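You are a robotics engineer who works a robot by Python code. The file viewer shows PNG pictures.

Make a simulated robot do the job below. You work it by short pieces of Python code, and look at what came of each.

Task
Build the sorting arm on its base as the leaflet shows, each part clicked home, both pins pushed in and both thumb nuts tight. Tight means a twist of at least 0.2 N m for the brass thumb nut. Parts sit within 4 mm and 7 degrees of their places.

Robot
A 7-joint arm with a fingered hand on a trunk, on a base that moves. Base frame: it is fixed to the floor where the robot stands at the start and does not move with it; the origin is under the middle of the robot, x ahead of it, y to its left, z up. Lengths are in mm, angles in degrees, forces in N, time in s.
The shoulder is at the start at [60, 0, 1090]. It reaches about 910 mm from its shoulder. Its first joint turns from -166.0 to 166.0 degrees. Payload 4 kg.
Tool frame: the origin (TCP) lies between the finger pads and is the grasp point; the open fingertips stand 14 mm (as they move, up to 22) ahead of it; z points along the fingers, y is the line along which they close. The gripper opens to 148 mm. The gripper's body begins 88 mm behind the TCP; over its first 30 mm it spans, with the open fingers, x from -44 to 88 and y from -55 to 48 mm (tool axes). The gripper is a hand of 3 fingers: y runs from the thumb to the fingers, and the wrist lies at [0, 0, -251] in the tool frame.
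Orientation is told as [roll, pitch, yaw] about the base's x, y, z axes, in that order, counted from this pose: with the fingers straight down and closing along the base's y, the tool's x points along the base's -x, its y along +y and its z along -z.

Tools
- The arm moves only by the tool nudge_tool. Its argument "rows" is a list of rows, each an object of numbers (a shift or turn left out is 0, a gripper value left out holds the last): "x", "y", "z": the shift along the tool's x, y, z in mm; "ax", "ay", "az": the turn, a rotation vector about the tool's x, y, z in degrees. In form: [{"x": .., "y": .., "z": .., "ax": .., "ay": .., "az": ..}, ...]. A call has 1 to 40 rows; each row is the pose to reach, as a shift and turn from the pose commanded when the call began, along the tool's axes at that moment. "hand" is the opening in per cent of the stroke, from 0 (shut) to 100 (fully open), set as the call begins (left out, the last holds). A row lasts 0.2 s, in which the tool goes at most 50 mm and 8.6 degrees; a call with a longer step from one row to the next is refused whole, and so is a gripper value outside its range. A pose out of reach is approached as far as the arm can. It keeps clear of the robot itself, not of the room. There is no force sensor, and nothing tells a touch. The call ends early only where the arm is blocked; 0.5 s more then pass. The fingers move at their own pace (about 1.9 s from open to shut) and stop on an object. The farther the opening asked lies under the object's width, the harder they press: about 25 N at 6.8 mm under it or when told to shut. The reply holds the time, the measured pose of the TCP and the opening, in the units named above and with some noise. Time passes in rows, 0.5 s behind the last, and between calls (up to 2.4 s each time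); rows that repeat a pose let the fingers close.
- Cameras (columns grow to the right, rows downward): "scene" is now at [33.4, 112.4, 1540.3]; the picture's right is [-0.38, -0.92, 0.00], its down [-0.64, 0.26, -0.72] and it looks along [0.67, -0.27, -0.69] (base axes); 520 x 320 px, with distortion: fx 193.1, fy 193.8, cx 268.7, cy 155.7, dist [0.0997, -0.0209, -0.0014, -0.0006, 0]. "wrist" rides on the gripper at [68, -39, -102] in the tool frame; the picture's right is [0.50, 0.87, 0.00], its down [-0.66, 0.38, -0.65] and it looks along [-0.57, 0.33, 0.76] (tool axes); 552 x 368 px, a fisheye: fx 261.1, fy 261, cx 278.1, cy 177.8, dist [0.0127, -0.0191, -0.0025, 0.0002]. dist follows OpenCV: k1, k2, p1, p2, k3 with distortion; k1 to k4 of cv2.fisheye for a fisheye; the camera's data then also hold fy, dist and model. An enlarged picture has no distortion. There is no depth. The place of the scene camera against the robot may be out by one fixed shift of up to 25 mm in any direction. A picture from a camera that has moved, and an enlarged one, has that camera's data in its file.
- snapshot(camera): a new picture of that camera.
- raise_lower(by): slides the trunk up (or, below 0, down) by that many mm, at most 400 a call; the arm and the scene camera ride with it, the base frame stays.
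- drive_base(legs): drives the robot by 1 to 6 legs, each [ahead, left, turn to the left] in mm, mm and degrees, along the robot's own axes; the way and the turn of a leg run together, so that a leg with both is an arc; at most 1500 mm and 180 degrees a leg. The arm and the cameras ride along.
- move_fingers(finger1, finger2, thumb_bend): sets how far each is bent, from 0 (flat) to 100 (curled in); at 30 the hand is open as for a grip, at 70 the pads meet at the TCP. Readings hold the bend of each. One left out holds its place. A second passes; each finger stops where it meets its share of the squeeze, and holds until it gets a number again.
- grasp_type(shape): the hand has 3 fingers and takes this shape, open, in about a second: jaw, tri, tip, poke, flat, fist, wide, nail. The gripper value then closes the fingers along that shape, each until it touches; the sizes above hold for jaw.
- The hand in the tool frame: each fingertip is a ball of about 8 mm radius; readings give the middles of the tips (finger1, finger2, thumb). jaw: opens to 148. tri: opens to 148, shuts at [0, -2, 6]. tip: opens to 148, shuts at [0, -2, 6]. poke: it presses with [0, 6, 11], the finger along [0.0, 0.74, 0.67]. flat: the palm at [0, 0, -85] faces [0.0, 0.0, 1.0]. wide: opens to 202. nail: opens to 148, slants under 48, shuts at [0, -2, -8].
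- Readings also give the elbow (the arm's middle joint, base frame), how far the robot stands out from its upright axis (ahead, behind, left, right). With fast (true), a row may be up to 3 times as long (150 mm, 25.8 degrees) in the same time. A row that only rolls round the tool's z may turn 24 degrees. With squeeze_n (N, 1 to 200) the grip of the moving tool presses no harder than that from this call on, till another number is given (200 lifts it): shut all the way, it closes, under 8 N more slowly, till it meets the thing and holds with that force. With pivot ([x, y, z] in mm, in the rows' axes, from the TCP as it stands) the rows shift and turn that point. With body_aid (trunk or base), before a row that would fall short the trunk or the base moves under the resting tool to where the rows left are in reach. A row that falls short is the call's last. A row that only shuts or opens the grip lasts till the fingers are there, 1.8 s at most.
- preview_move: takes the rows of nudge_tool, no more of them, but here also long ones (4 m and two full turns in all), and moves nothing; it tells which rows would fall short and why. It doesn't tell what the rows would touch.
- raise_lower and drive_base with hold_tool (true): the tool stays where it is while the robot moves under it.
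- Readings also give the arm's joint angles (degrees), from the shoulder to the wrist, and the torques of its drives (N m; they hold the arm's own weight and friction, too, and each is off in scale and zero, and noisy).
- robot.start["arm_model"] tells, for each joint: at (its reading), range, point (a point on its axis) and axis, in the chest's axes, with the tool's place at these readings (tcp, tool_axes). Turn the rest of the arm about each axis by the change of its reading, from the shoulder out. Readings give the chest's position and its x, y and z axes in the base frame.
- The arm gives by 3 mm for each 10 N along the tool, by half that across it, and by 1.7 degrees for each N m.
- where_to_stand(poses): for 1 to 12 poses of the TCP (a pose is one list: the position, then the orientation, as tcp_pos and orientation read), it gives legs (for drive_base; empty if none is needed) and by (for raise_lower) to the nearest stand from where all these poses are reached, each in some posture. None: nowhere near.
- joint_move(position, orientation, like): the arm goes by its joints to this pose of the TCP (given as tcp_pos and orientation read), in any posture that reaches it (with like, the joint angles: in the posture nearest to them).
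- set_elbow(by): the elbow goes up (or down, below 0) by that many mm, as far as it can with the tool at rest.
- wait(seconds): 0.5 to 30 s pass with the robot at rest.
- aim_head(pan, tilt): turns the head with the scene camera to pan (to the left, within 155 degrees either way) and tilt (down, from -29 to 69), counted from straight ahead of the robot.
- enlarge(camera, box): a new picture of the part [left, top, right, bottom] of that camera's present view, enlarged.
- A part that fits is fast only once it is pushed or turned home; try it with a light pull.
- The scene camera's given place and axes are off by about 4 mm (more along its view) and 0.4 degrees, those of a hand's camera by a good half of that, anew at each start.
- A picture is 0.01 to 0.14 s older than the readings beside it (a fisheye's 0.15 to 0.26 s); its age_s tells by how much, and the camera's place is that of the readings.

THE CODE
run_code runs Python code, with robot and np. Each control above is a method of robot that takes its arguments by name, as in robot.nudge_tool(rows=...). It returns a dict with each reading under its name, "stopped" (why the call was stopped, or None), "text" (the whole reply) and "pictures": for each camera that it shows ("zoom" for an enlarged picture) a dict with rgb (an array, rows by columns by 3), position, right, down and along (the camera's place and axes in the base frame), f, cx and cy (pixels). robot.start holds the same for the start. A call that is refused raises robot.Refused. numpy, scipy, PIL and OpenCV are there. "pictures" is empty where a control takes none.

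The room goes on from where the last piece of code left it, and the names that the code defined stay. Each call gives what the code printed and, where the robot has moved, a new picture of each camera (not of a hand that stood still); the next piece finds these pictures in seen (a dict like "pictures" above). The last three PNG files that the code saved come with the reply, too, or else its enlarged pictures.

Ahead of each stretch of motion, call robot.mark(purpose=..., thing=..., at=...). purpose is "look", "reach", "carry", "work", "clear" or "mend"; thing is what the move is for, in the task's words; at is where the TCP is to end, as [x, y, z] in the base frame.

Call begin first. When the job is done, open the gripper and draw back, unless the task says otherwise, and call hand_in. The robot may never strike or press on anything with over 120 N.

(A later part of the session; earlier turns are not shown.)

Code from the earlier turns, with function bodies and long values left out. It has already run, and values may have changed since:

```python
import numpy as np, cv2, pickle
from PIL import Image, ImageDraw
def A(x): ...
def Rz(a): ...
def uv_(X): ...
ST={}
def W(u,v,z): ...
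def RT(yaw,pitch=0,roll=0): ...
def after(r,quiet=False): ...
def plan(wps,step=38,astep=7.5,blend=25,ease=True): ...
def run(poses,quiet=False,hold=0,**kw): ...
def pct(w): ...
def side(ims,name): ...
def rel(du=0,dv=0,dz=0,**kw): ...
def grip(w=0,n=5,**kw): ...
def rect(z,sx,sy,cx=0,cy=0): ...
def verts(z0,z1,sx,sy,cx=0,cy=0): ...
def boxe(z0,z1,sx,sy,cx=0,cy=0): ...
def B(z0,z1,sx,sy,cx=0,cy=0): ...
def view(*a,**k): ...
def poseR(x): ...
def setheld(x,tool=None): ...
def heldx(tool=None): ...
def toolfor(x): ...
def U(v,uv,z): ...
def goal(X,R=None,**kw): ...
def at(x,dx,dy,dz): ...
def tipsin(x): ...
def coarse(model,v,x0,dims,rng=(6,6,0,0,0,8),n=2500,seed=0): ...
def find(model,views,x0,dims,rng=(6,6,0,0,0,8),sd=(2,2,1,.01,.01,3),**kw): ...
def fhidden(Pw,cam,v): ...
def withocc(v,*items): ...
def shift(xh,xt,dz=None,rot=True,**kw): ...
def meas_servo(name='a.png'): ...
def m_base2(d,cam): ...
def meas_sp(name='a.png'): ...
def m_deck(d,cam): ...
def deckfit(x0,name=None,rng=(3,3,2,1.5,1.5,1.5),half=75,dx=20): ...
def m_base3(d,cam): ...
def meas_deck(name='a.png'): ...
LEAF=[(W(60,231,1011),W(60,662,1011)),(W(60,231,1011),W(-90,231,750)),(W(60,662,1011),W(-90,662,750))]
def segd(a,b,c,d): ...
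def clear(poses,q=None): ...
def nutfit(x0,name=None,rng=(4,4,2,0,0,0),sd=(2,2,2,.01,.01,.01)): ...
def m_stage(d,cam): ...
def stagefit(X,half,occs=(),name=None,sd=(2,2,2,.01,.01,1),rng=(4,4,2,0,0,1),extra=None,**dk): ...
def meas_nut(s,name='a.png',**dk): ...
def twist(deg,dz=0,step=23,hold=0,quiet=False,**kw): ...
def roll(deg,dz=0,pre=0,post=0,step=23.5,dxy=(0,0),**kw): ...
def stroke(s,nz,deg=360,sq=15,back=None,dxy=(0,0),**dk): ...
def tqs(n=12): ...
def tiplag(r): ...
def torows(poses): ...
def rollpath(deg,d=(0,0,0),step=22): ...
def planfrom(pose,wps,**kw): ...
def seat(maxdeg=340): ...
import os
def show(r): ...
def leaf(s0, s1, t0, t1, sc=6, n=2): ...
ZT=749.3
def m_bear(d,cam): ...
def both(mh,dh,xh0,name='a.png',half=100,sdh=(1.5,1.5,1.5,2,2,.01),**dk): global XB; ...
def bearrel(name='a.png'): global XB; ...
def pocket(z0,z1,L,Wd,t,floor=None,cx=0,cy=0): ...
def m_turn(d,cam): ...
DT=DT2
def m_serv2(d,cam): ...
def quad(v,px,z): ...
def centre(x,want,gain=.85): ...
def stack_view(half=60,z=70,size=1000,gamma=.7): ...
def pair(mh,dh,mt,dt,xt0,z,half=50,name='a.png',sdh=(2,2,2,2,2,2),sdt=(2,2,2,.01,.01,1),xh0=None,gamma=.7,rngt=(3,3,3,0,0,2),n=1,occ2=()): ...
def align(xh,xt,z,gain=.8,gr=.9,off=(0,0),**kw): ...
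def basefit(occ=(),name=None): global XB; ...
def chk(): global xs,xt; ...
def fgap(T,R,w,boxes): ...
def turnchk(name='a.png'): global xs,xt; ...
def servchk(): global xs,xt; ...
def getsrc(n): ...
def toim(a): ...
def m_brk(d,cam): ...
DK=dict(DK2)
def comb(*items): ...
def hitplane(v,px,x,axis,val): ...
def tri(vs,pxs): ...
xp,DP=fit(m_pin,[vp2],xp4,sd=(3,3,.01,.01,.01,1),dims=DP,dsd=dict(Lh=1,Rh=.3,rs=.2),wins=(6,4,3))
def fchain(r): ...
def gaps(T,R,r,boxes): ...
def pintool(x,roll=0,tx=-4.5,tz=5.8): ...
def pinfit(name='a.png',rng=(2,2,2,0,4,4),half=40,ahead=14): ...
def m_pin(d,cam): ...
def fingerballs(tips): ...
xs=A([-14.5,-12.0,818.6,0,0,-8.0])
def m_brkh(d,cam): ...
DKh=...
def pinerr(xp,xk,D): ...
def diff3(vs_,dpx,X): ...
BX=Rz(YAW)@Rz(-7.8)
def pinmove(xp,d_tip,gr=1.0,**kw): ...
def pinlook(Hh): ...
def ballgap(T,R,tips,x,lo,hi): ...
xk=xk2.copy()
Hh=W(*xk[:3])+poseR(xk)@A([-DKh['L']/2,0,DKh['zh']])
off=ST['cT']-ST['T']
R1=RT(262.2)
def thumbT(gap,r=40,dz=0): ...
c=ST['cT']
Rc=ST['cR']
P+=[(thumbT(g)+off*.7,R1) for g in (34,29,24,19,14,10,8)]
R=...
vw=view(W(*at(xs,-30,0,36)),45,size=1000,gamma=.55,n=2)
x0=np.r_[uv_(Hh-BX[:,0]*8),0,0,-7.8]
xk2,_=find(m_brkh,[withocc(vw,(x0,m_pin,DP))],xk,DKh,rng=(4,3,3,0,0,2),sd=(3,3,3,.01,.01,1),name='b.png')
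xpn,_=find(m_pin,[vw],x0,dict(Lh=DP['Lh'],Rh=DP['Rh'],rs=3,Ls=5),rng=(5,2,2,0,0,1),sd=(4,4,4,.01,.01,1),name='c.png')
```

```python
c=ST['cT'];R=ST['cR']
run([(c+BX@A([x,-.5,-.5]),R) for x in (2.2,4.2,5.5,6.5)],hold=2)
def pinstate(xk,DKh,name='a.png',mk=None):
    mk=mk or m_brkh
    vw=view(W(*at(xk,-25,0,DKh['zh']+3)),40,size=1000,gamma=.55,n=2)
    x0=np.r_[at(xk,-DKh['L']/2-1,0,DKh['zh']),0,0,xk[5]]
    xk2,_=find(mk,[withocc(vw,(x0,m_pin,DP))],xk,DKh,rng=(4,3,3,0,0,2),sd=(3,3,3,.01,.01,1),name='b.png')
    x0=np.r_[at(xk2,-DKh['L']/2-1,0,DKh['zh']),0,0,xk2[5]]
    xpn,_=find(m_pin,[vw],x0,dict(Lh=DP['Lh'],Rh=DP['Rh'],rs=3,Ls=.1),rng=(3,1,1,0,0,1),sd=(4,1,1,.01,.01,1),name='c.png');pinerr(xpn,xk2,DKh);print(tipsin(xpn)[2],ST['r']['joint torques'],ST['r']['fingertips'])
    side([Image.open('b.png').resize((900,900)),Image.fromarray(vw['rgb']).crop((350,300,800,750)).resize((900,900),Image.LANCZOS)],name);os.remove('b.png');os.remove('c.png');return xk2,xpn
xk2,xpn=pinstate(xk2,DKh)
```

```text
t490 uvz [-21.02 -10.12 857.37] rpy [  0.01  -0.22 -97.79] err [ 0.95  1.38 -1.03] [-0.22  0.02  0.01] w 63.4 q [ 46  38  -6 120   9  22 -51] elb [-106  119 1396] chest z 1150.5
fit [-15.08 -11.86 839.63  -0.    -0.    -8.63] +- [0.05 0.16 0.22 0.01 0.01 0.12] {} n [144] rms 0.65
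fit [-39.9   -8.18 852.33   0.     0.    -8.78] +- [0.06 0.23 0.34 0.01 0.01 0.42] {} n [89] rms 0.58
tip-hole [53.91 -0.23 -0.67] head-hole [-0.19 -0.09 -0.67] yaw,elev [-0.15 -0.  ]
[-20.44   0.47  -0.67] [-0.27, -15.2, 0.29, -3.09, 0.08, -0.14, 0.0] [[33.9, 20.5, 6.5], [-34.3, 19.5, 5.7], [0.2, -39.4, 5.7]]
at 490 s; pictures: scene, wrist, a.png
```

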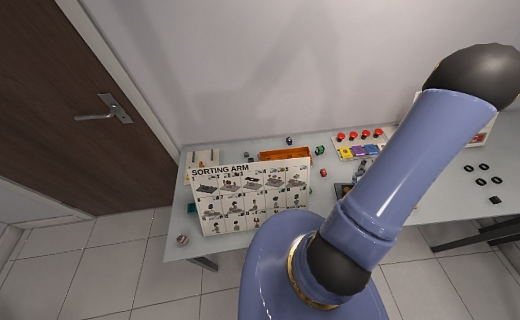

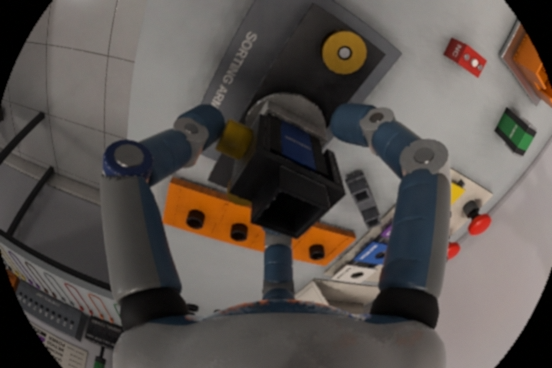

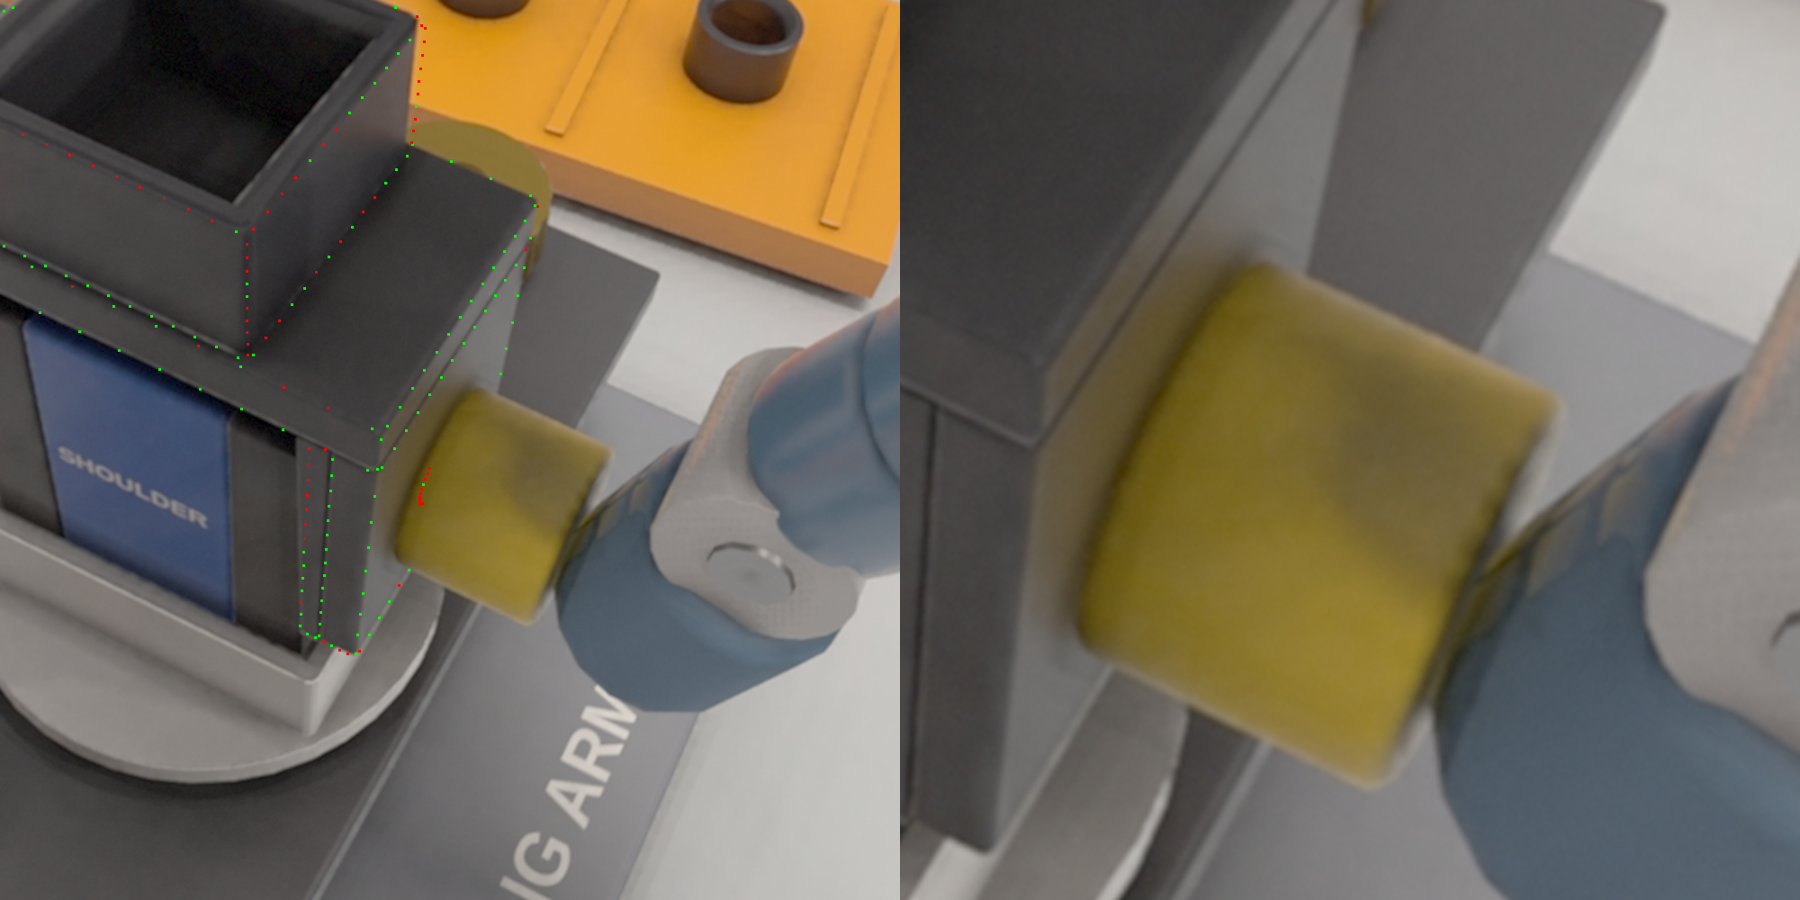

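```python
print(ST['r']['bend'])
rel(0.3,0,0,squeeze_n=14)
b0=ST['r']['bend'][2]
r=robot.move_fingers(finger1=66,finger2=66,thumb_bend=b0+2.5);after(r);print(r['fingertips'],r['bend'])
xk3,xpn=pinstate(xk2,DKh)
```

```text
[53.0, 53.0, 53.0]
t491 uvz [-20.89 -10.12 857.39] rpy [  0.02  -0.23 -97.78] err [ 0.78  1.38 -1.02] [-0.23  0.01  0.02] w 63.4 q [ 46  38  -6 120   9  22 -51] elb [-106  119 1396] chest z 1150.5
t492 uvz [-22.28 -10.76 858.43] rpy [ -0.02  -0.12 -97.79] err [-0.61  0.74  0.03] [-0.12  0.04  0.01] w 34.4 q [ 46  38  -6 120   9  22 -51] elb [-106  119 1396] chest z 1150.5
[[18.2, 10.2, 7.5], [-20.0, 10.5, 8.0], [0.6, -35.7, 4.4]] [63.0, 61.0, 54.0]
fit [-12.89 -12.97 841.04  -0.    -0.    -8.59] +- [0.07 0.21 0.29 0.01 0.01 0.13] {} n [143] rms 0.61
fit [-37.73  -9.3  853.86   0.     0.    -9.12] +- [0.06 0.24 0.34 0.01 0.01 0.45] {} n [84] rms 0.58
tip-hole [53.89 -0.59 -0.56] head-hole [-0.21 -0.08 -0.56] yaw,elev [-0.54 -0.  ]
[-20.22   0.77   0.19] [-1.57, -16.5, 2.66, -5.7, 0.54, -0.76, -0.09] [[18.2, 10.2, 7.5], [-20.0, 10.5, 8.0], [0.6, -35.7, 4.4]]
at 492 s; pictures: scene, wrist, a.png
```

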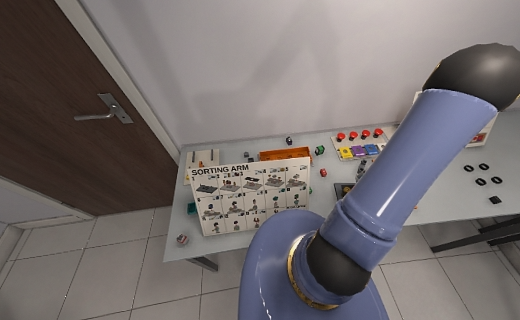

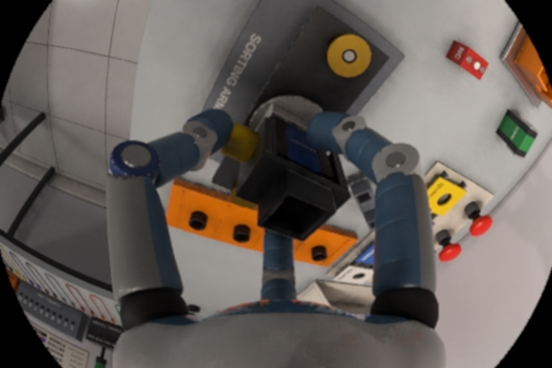

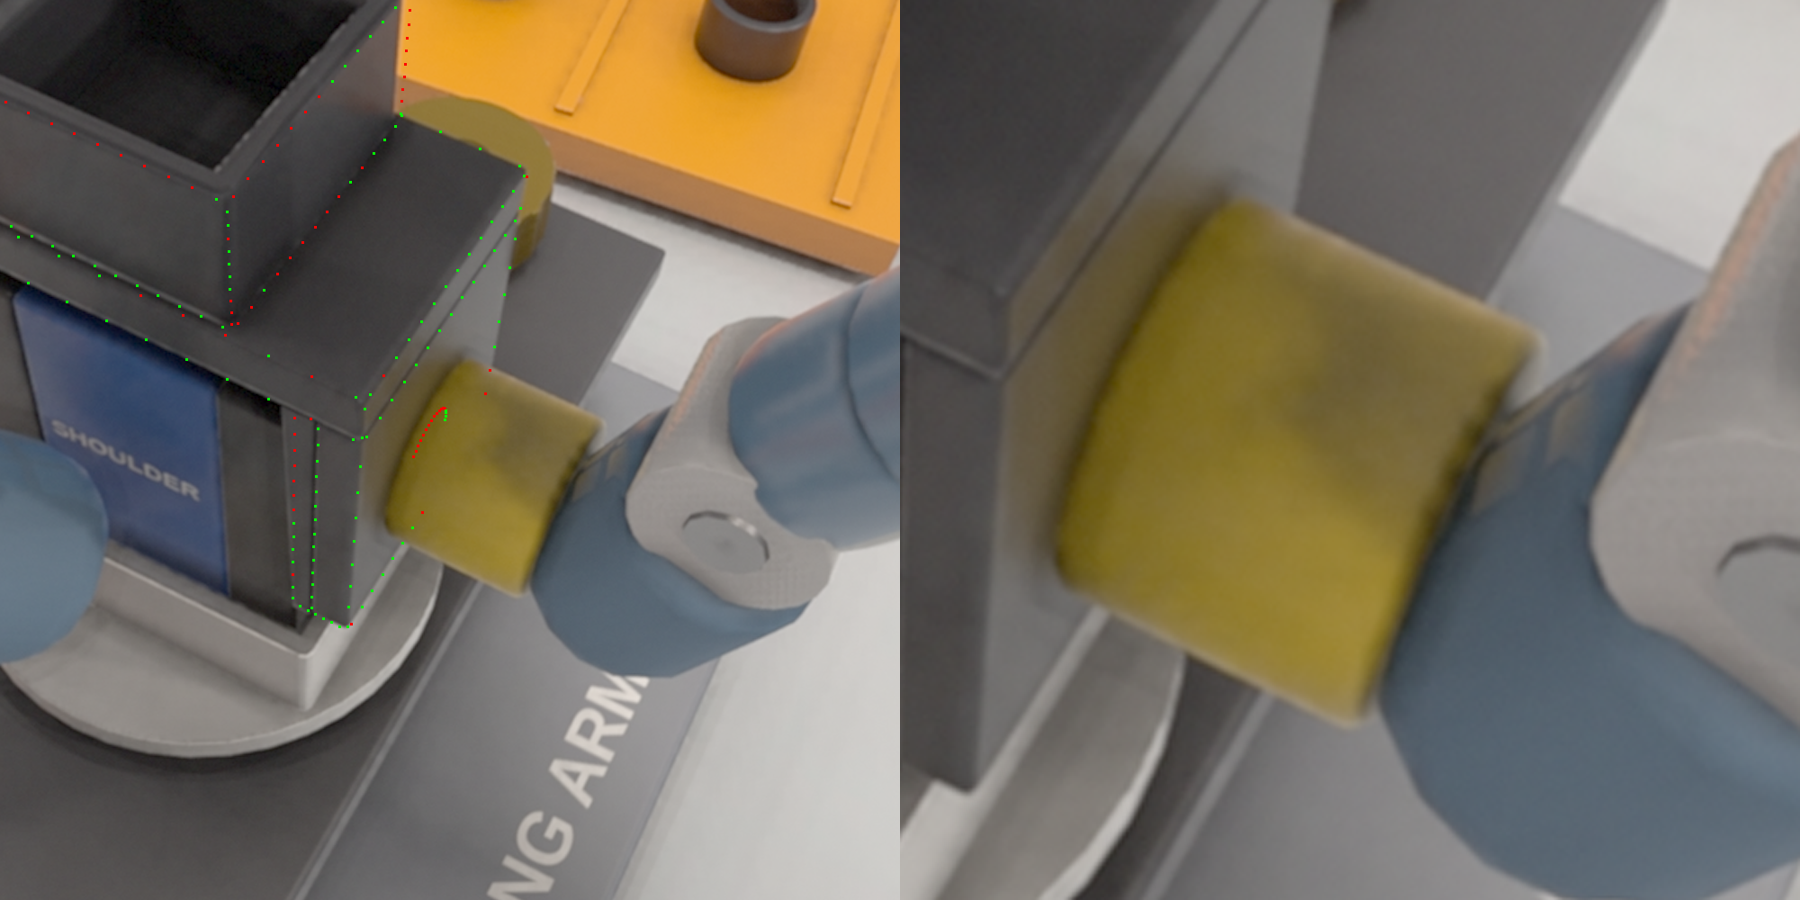

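```python
st=view(W(-100,705,775),50,cam='scene',size=800,gamma=.7,n=3,name='b.png')
se=view(W(35,700,770),50,cam='scene',size=800,gamma=.7,n=3,name='c.png')
side([Image.open('b.png'),Image.open('c.png')],'a.png');os.remove('b.png');os.remove('c.png')
side([leaf(.59,.80,.38,.70,7),leaf(.78,.99,.38,.70,7)],'b.png')
```

```text
at 492 s; pictures: a.png, b.png
```

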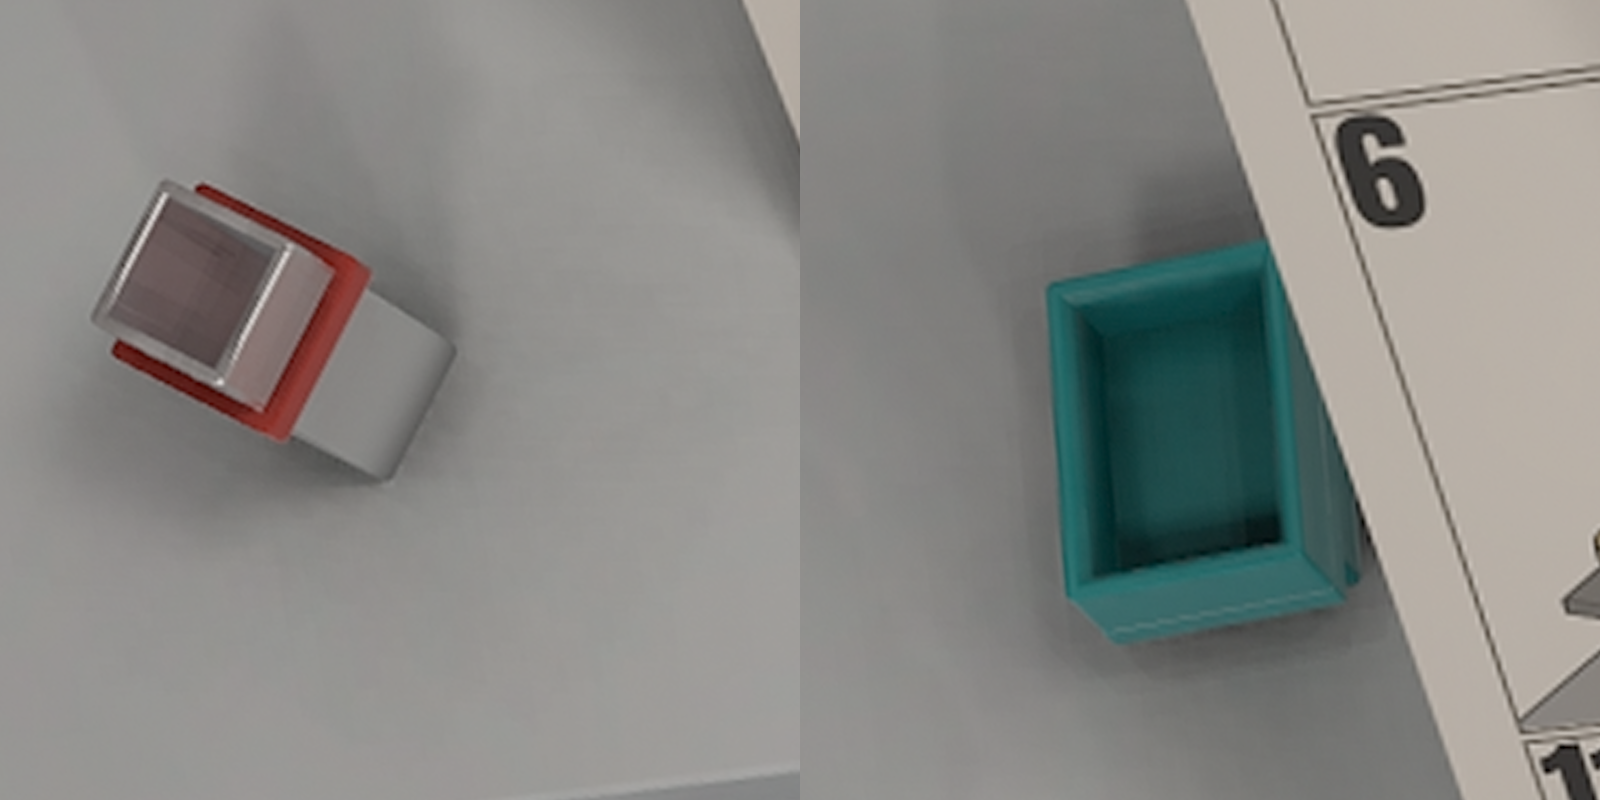

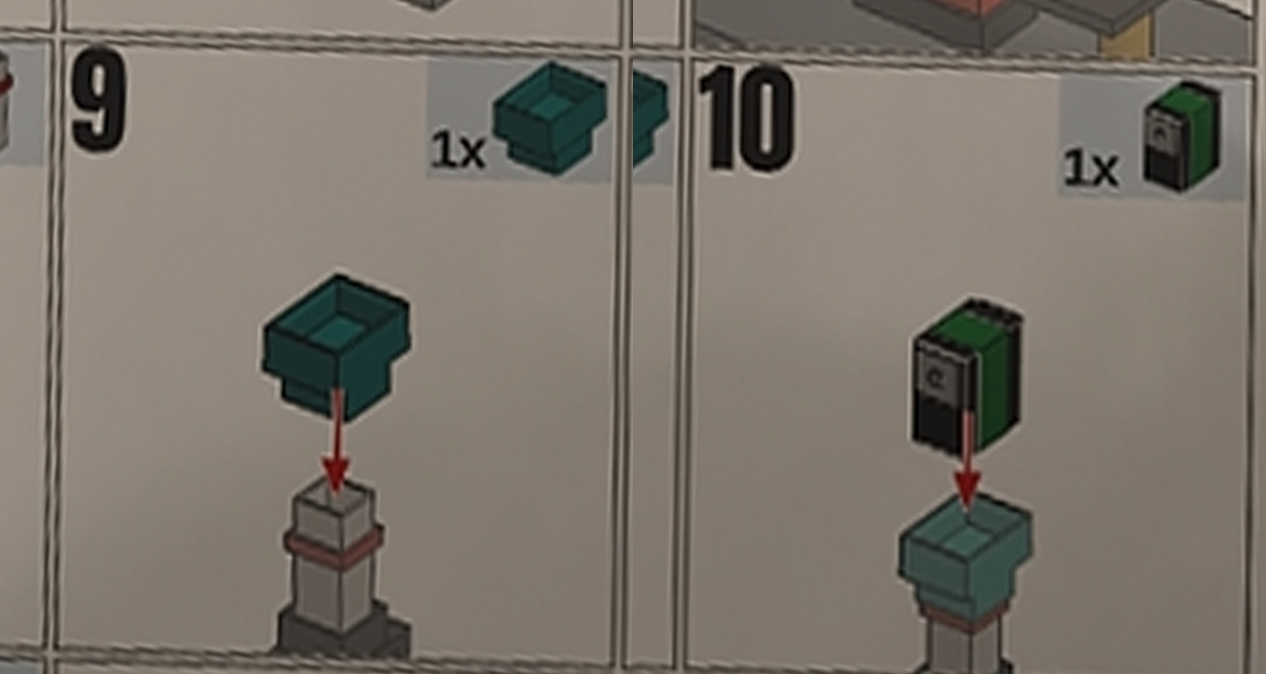

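```python
def m_sq(d,cam):
    S,H,Sc,z0,z1,t=[d[k] for k in('S','H','Sc','z0','z1','t')]
    E=rect(H,S,S)+rect(H,S-2*t,S-2*t)+rect(0,S,S)+verts(0,z0,S,S)+verts(z1,H,S,S)+rect(z1,S,S)+boxe(z0,z1,Sc,Sc)
    return E,[B(0,H,S,S),B(z0,z1,Sc,Sc)]
print(quad(st,[(163,180),(292,243),(222,387),(92,320)],803),U(st,(457,350),ZT),U(st,(385,484),ZT))
DQ=dict(S=20,H=54,Sc=24,z0=36,z1=40,t=1.5)
a=U(st,(457,350),ZT);b=U(st,(385,484),ZT);yw=np.degrees(np.arctan2(*(a-b)[1::-1]));print(yw)
c0=(a+b)/2+Rz(yw)@A([0,10,0])
xq,DQ1=find(m_sq,[st],np.r_[c0,0,0,yw],DQ,rng=(3,3,0,0,0,4),sd=(3,3,.01,.01,.01,3),dsd=dict(S=1,H=4,Sc=2,z0=4,z1=4,t=.5),name='a.png',wins=(14,9,6,4,3))
```

```text
[-88.74 721.14 803.  ] 19.60678267063132 19.420627405834683 -123.30088851037833
[ -88.74  721.14  749.3     0.      0.   -123.3 ] [-87.89 705.56 749.3 ] [-104.09  716.59  749.3 ]
-34.24926182113298
fit [-89.04 720.79 749.3   -0.    -0.   -33.56] +- [1.39 1.43 0.01 0.01 0.01 0.18] {'S': 20.05, 'H': 55.12, 'Sc': 24.32, 'z0': 35.35, 'z1': 40.92, 't': 1.82} n [322] rms 0.63 voff [-0.05 -0.04  0.  ]
at 492 s; pictures: a.png
```

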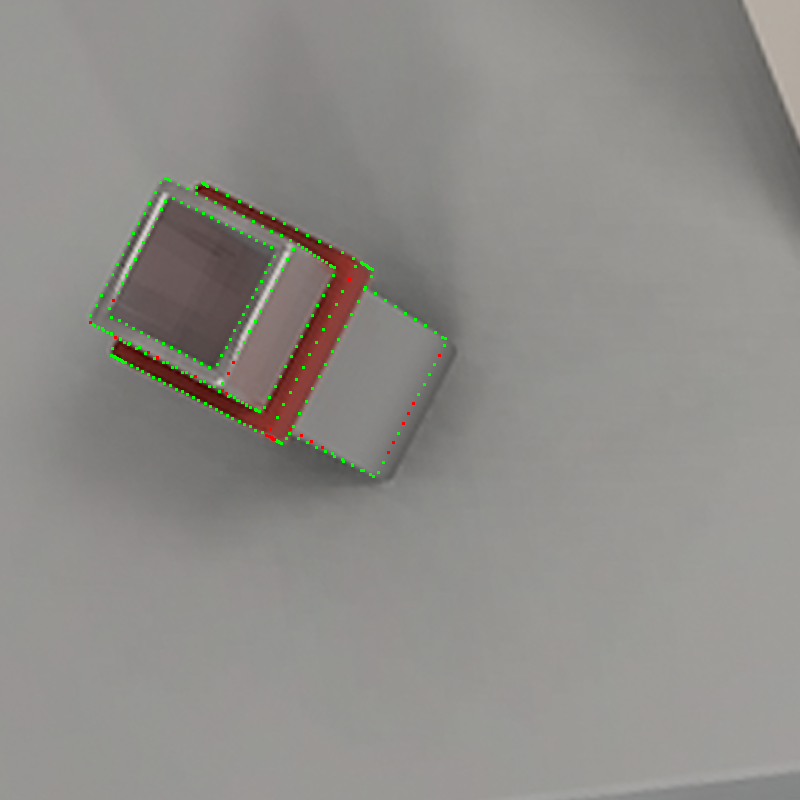

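```python
c=ST['cT']
wps=[(c+BX@A([-3,0,25]),ST['cR']),(W(-22,0,930),ST['cR']),(W(20,150,1050),RT(275)),(W(45,400,1065),RT(295)),(W(0,640,1045),RT(315)),(W(-75,715,950),RT(326.4)),(W(-90,719,850),RT(326.4))]
P=plan(wps,step=45,blend=50);clear(P);print(len(P))
def leafgap(P,drop=15,rad=30):
    g=1e9
    for T,R in P:
        for L in LEAF: g=min(g,segd(T,T+R[:,2]*drop,*L)-rad)
    return round(g)
print(leafgap(P))
pv=robot.preview_move(rows=torows(P[:40]));print(pv['text'][:500])
```

```text
gaps {'fore': 134, 'upper': 282, 'hand': 61, 'fing': 20, 'cam': 133} q end [-50.  49.  23. 103. -31.  35.  35.]
25
11
every row is in reach
fingertips at the last pose, as now bent (base frame): [[387.0, 133.0, 842.0], [417.0, 109.0, 841.0], [372.0, 86.0, 844.0]]
at 492 s; pictures: scene, wrist
```

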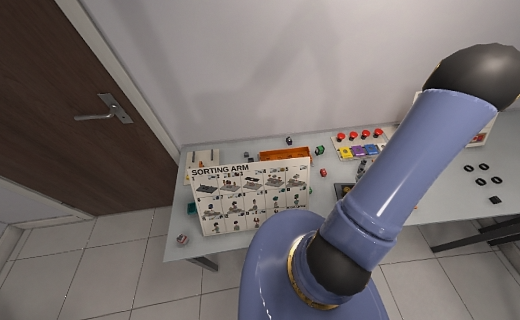

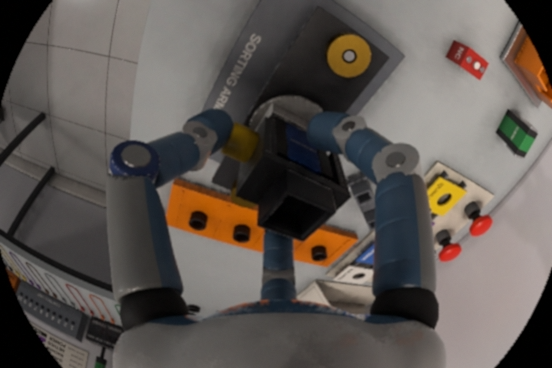

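```python
robot.mark(purpose='clear',thing='first pin',at=list(W(-22,0,930)))
run([(ST['cT'],ST['cR'])]*3,hand=pct(72))
print(ST['r']['fingertips'])
c=ST['cT']
wps=[(c+BX@A([-1,0,25]),ST['cR']),(W(-22,-5,935),ST['cR']),(W(10,150,1058),RT(275)),(W(25,400,1075),RT(295)),(W(-12,640,1052),RT(315)),(W(-80,715,950),RT(326.4)),(W(-91,720,850),RT(326.4))]
P=plan(wps,step=45,blend=50);clear(P);print(leafgap(P))
robot.mark(purpose='reach',thing='grey tube',at=list(W(-90,719,806)))
run(P[:4],quiet=True);run(P[4:],hand=pct(40),hold=2)
vq=view(W(-90,719,785),45,size=1000,gamma=.7,n=1)
DQ=dict(S=20,H=59,Sc=24.3,z0=39.5,z1=45,t=1.8)
xq,DQ1=find(m_sq,[vq],[-90,719,ZT,0,0,-33.6],DQ,rng=(5,5,2,0,0,3),sd=(3,3,1,.01,.01,3),dsd=dict(S=.3,H=3,Sc=1,z0=3,z1=3,t=.5),name='a.png',wins=(14,9,6,4,3))
```

```text
t494 uvz [-19.76 -10.23 858.07] rpy [  0.16  -0.22 -97.72] err [ 1.91  1.27 -0.34] [-0.24 -0.12  0.08] w 72.1 q [ 46  38  -6 120   9  22 -51] elb [-106  119 1396] chest z 1150.5
[[37.5, 22.2, 5.2], [-38.2, 21.8, 6.0], [0.2, -44.3, 6.2]]
gaps {'fore': 135, 'upper': 279, 'hand': 62, 'fing': 24, 'cam': 142} q end [-48.  49.  25. 103. -34.  36.  37.]
29
t500 uvz [-89.98 721.38 849.99] rpy [  0.16  -0.16 -33.69] err [ 1.02  1.38 -0.01] [ 0.05 -0.22 -0.09] w 40.1 q [-48  49  26 103 -34  35  38] elb [ -95  505 1348] chest z 1150.4
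fit [-91.12 718.81 748.33  -0.     0.   -32.65] +- [0.39 0.04 0.94 0.01 0.01 0.19] {'S': 19.77, 'H': 59.61, 'Sc': 24.07, 'z0': 38.71, 'z1': 44.21, 't': 1.52} n [283] rms 0.84
at 500 s; pictures: scene, wrist, a.png
```

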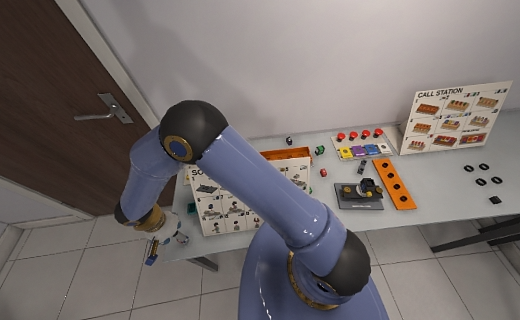

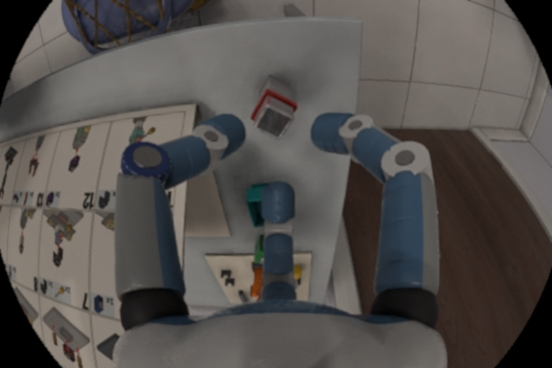

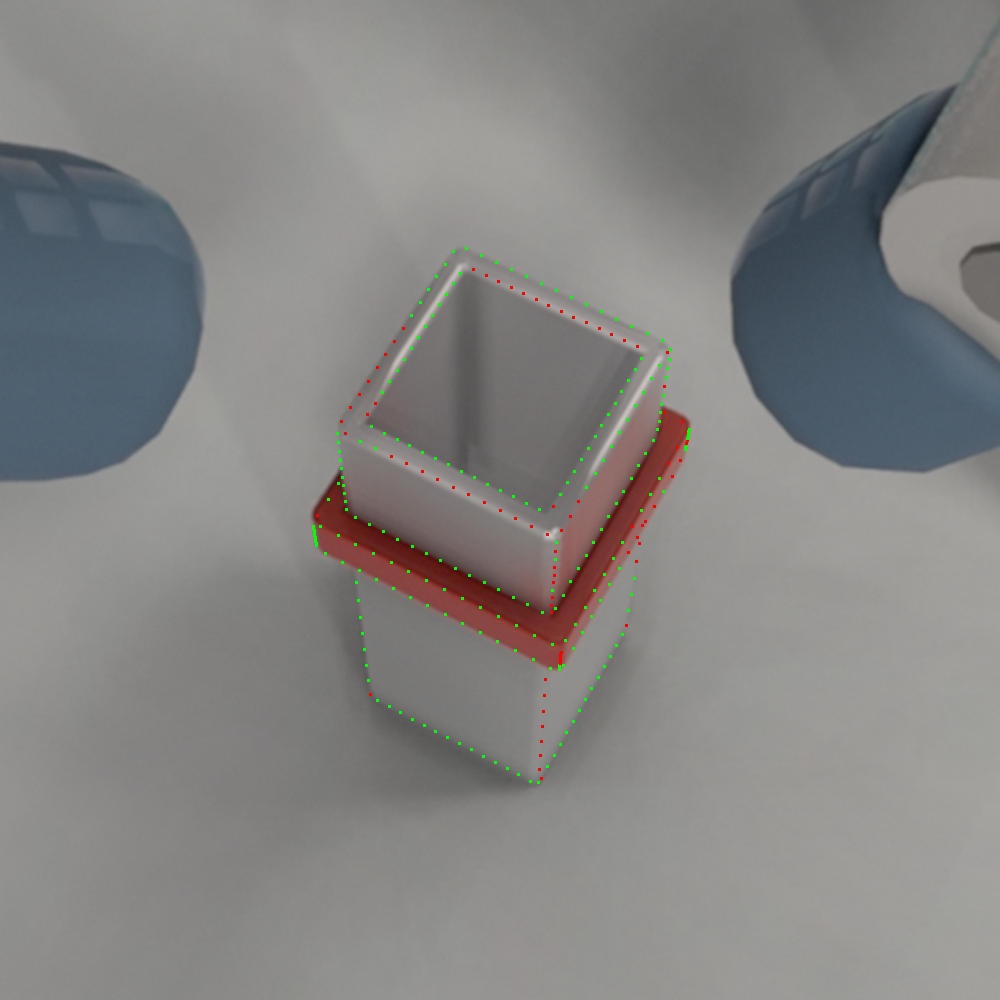

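```python
DQ=dict(DQ1);xq[5]+=90
goal(at(xq,-3,0,57.8),RT(327.3),step=22,hold=2)
vq=view(W(*at(xq,0,0,35)),42,size=1000,gamma=.7,n=1)
xq,DQ1=find(m_sq,[vq],xq,DQ,rng=(3,3,3,0,0,2),sd=(3,3,3,.01,.01,3),dsd=dict(H=1,Sc=.5,z0=1,z1=1,t=.3),name='a.png')
print(tipsin(xq));centre(xq,(-3,0,57.8))
```

```text
t502 uvz [-92.85 714.05 803.3 ] rpy [  0.04  -0.15 -32.77] err [ 0.92 -0.86 -2.83] [-0.05 -0.15 -0.07] w 40.1 q [-51  54  22 103 -37  30  40] elb [ -92  526 1321] chest z 1150.4
fit [-90.96 718.42 747.5   -0.    -0.    56.99] +- [0.24 0.03 0.57 0.01 0.01 0.18] {'H': 59.6, 'Sc': 24.14, 'z0': 39.0, 'z1': 44.49, 't': 1.57} n [267] rms 0.68
[[  9.41  23.44  49.45]
 [  9.11 -25.26  49.47]
 [-33.09  -0.73  49.78]]
tcp in part [-4.7 -0.8 55.8]
at 502 s; pictures: scene, wrist, a.png
```

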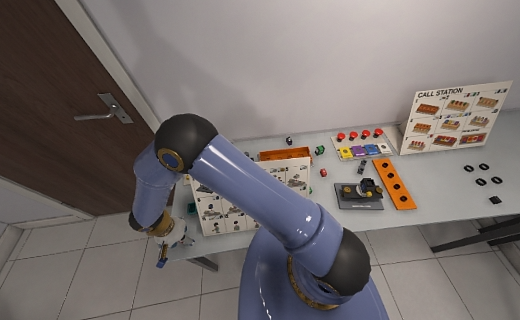

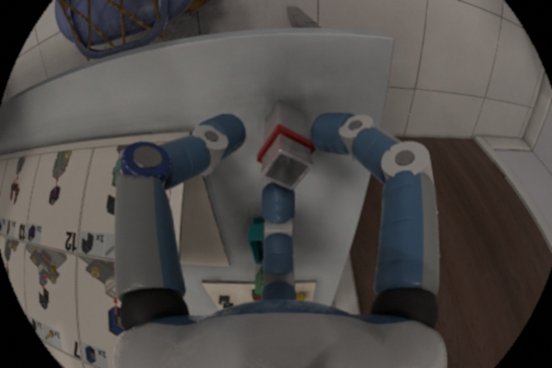

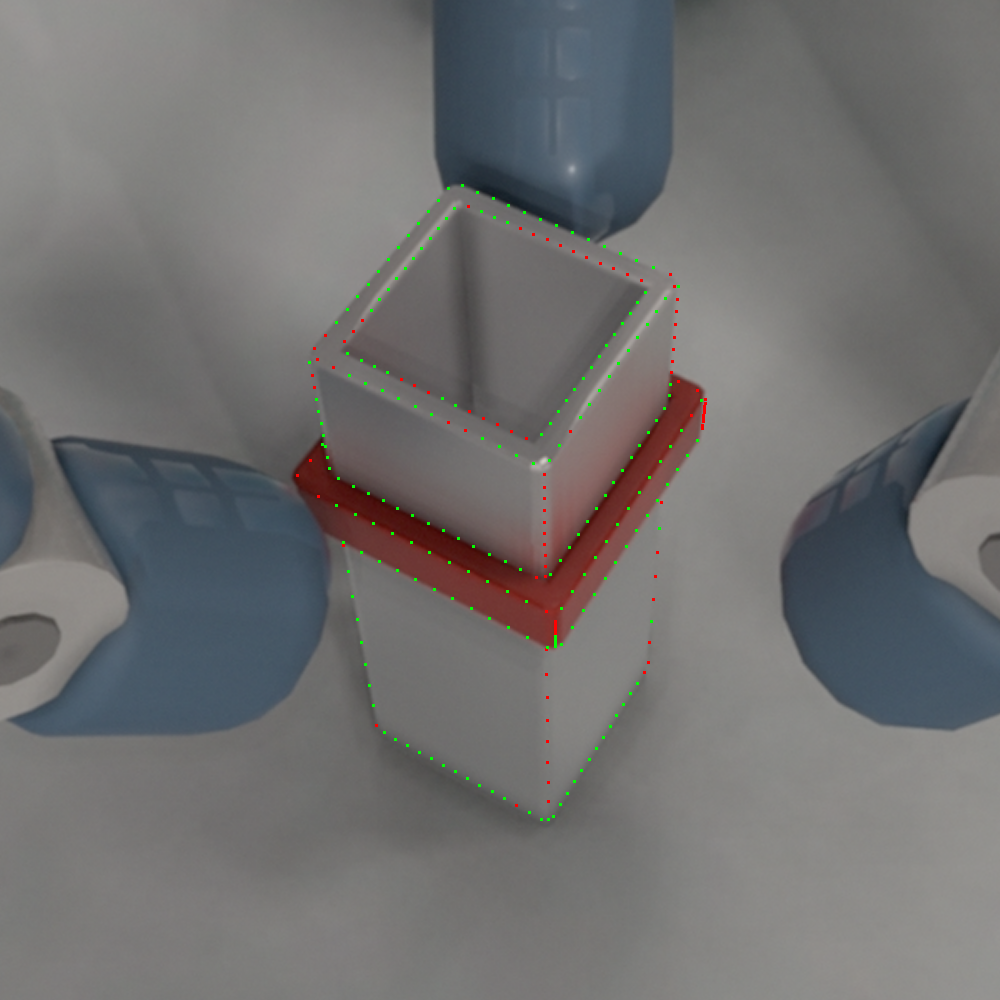

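```python
DQ=dict(DQ1)
d=centre(xq,(-3.2,0,57.4),gain=.8)
rel(*d,hold=0)
grip(7,n=5,squeeze_n=10)
vq=view(W(*at(xq,0,0,35)),42,size=1000,gamma=.7,n=1)
xq,_=find(m_sq,[vq],xq,DQ,rng=(3,3,3,3,3,8),sd=(3,3,3,3,3,5),name='a.png')
print(tipsin(xq));setheld(xq)
```

```text
tcp in part [-4.7 -0.8 55.8]
t502 uvz [-92.63 716.56 807.13] rpy [  0.07  -0.15 -32.67] err [ 1.02  0.3  -0.61] [-0.03 -0.16  0.03] w 40.1 q [-51  54  22 103 -37  30  40] elb [ -92  523 1321] chest z 1150.4
t504 uvz [-92.65 716.75 807.13] rpy [  0.06  -0.16 -32.66] err [ 1.    0.49 -0.61] [-0.03 -0.16  0.04] w 24.4 q [-51  54  22 103 -37  30  40] elb [ -96  525 1323] chest z 1150.4
   tips [[16.1, 6.6, 5.0], [-15.6, 8.5, 5.7], [0.5, -15.1, 4.8]] [65.0, 65.0, 64.0]
fit [-91.7  715.26 750.34  -2.36   0.6   58.15] +- [0.2  0.11 0.22 0.12 0.2  0.23] {} n [194] rms 0.72
[[  5.49  16.91  52.24]
 [  6.97 -14.81  51.28]
 [-16.42   1.63  51.37]]
held [-1.44 -0.8  56.79]
at 504 s; pictures: scene, wrist, a.png
```

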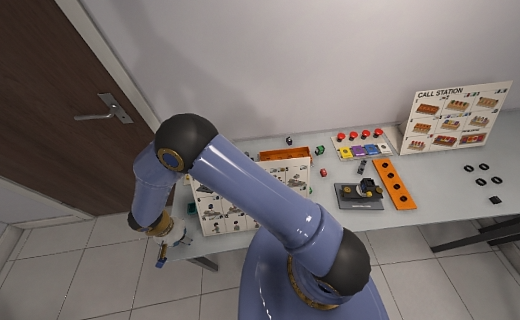

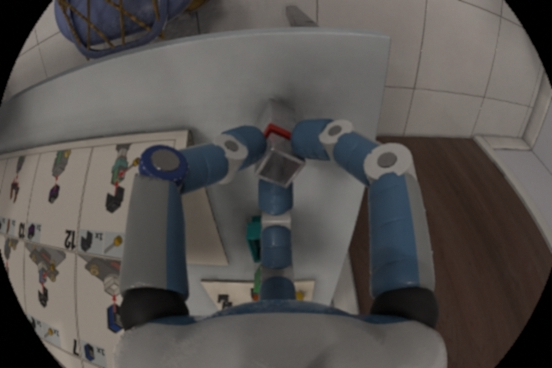

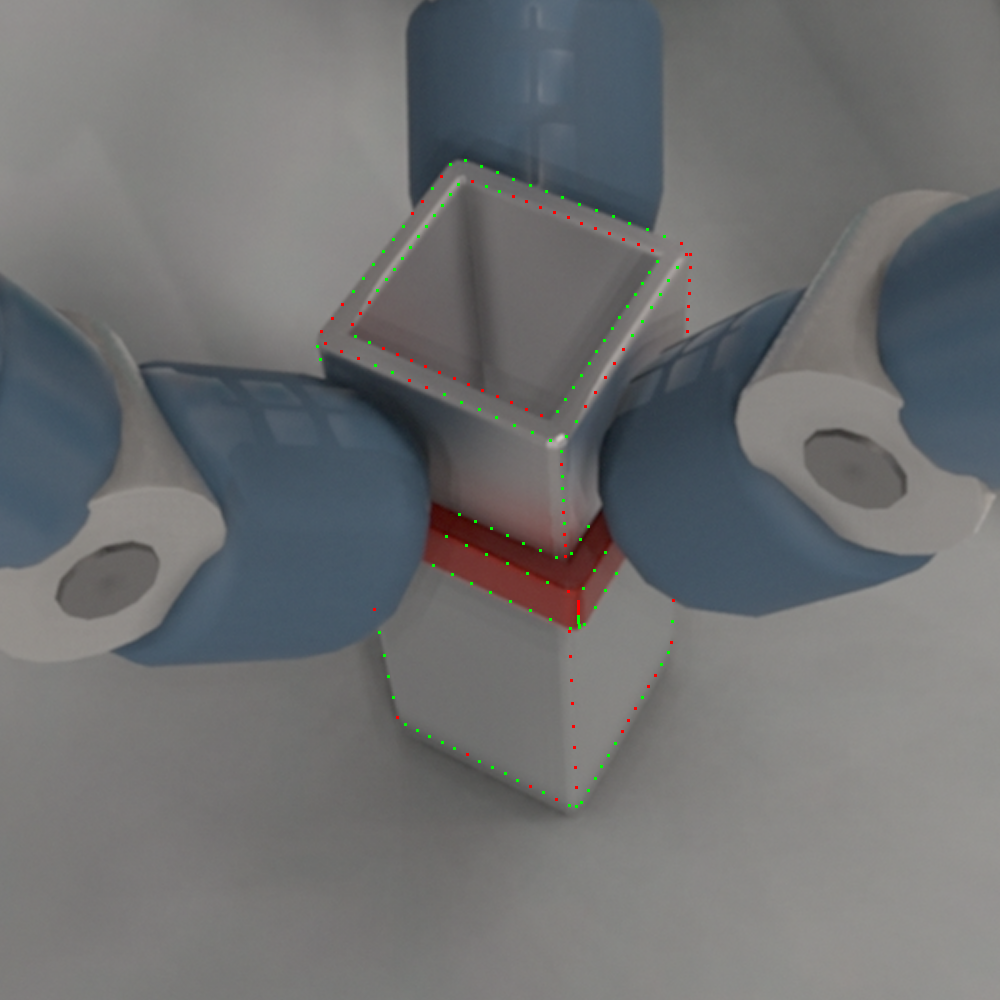

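```python
xk=A([-13.3,-12.7,839.3,0,0,-8.6])
robot.mark(purpose='carry',thing='grey tube',at=list(W(*at(xk,0,0,36+57))))
rel(0,0,45,step=20,hold=1)
def heldfit(m,d,z,half=42,rng=(2,2,2,3,3,5),name='a.png',gamma=.7):
    x0=heldx();v=view(W(*x0[:3])+poseR(x0)[:,2]*z,half,size=1000,gamma=gamma,n=1)
    x,_=find(m,[v],x0,d,rng=rng,sd=(3,3,3,3,3,5),name=name);print(tipsin(x).round(1).tolist(),ST['r']['fingertips']);setheld(x);return x
xq=heldfit(m_sq,DQ,35)
```

```text
t505 uvz [-91.78 716.16 850.01] rpy [  0.07  -0.22 -32.6 ] err [ 1.87 -0.1  -2.73] [-0.06 -0.22  0.1 ] w 24.2 q [-48  48  25 105 -34  35  37] elb [-100  503 1349] chest z 1150.4
fit [-92.09 714.34 793.86  -2.86   1.59  59.29] +- [0.2  0.12 0.27 0.13 0.18 0.22] {} n [176] rms 0.81
[[5.9, 16.4, 51.5], [6.8, -15.3, 51.0], [-16.3, 1.6, 50.5]] [[16.1, 6.6, 5.0], [-15.6, 8.5, 5.7], [0.5, -15.1, 4.8]]
held [-0.5  -1.76 56.14]
at 505 s; pictures: scene, wrist, a.png
```

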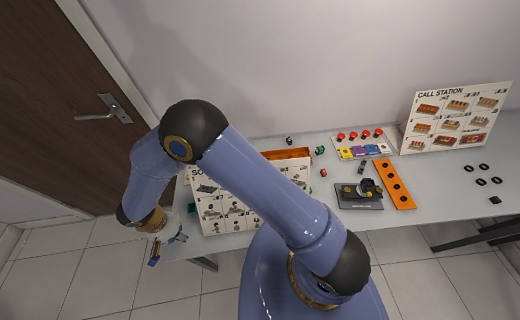

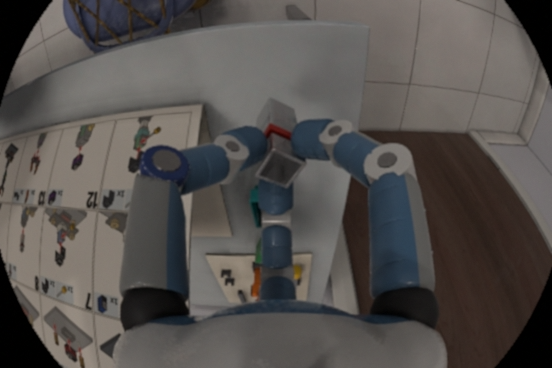

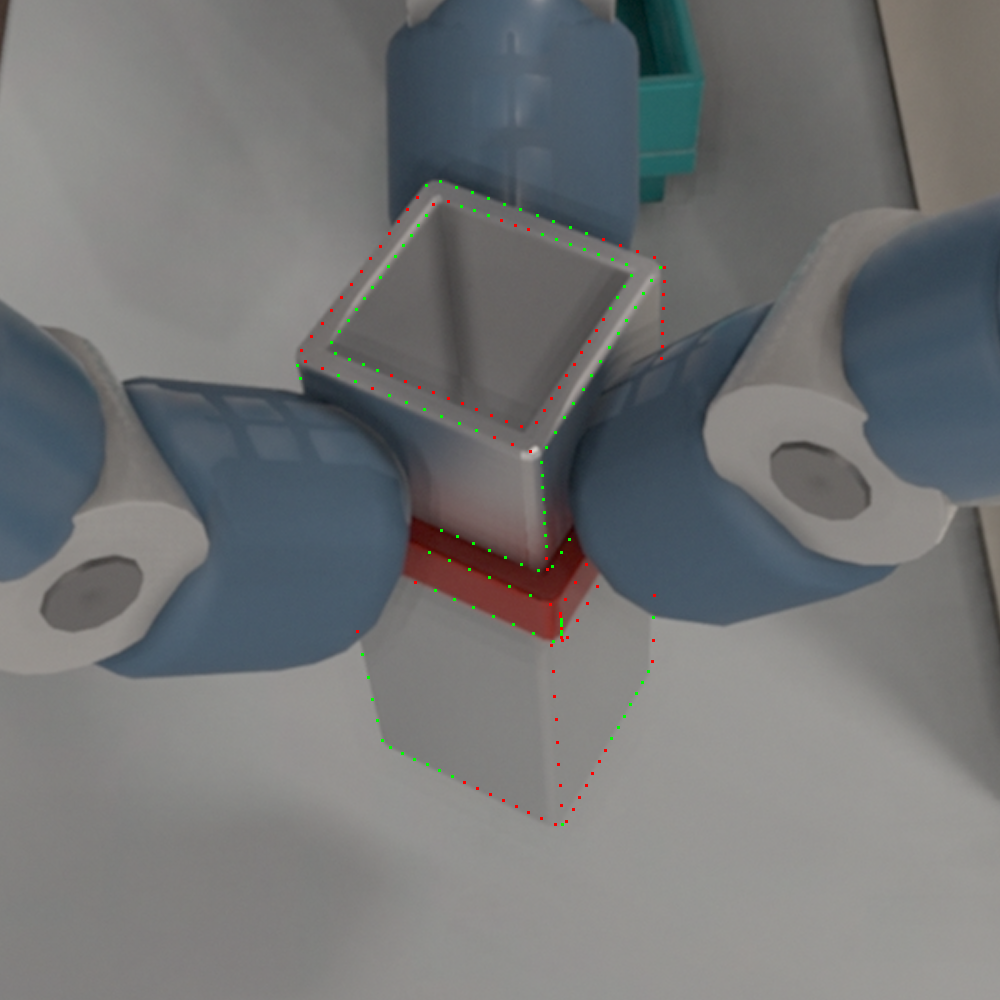

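```python
T,R=toolfor(np.r_[at(xk,0,0,49.5+7),0,0,xk[5]]);print(uv_(T))
wps=[(W(-80,712,975),RT(322)),(W(-15,635,1085),RT(310)),(W(20,400,1100),RT(290)),(W(10,150,1085),RT(272)),(T+[0,0,45],R),(T,R)]
P=plan(wps,step=45,blend=50);clear(P);print(leafgap(P,58,15))
run(P,hold=2)
m_tow=comb((m_brk,DK,(0,0,0)),(m_turn,DT,(0,0,-33.9)))
def m_sock(d,cam):
    E,o=m_brk(d,cam);E+=rect(d['H']+d['hs'],d['SL']-2*d['ts'],d['SW']-2*d['ts']);return E,o
DK['ts']=1.6
xq,xk=pair(m_sq,DQ,m_sock,DK,xk,62,half=58,gamma=.55,n=2,sdh=(3,3,3,4,4,4))
print(xq,xk)
```

```text
[-14.69 -11.91 951.95]
gaps {'fore': 145, 'upper': 284, 'hand': 69, 'fing': 30, 'cam': 168} q end [ 39.  24. -14. 121.  15.  34. -53.]
36
t511 uvz [-14.99 -13.32 951.56] rpy [   3.59    0.08 -100.65] err [-0.3  -1.41 -0.39] [ 0.05 -0.27 -0.12] w 24.3 q [ 40  24 -14 121  15  33 -54] elb [-141  175 1445] chest z 1150.8
fit [-12.86 -13.68 894.75   1.36   1.01  -7.21] +- [0.24 0.18 0.28 0.18 0.24 0.28] {} n [162] rms 0.95
fit [-14.58 -13.06 840.06   0.    -0.    -8.5 ] +- [0.07 0.14 0.37 0.01 0.01 0.16] {} n [261] rms 0.78
held-target [ 1.8  -0.36 54.69] rot [1.36 1.01 1.3 ] J2 -13.31
held [-0.05 -1.4  56.83]
[-12.86 -13.68 894.75   1.36   1.01  -7.21] [-14.58 -13.06 840.06   0.    -0.    -8.5 ]
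at 511 s; pictures: scene, wrist, a.png
```

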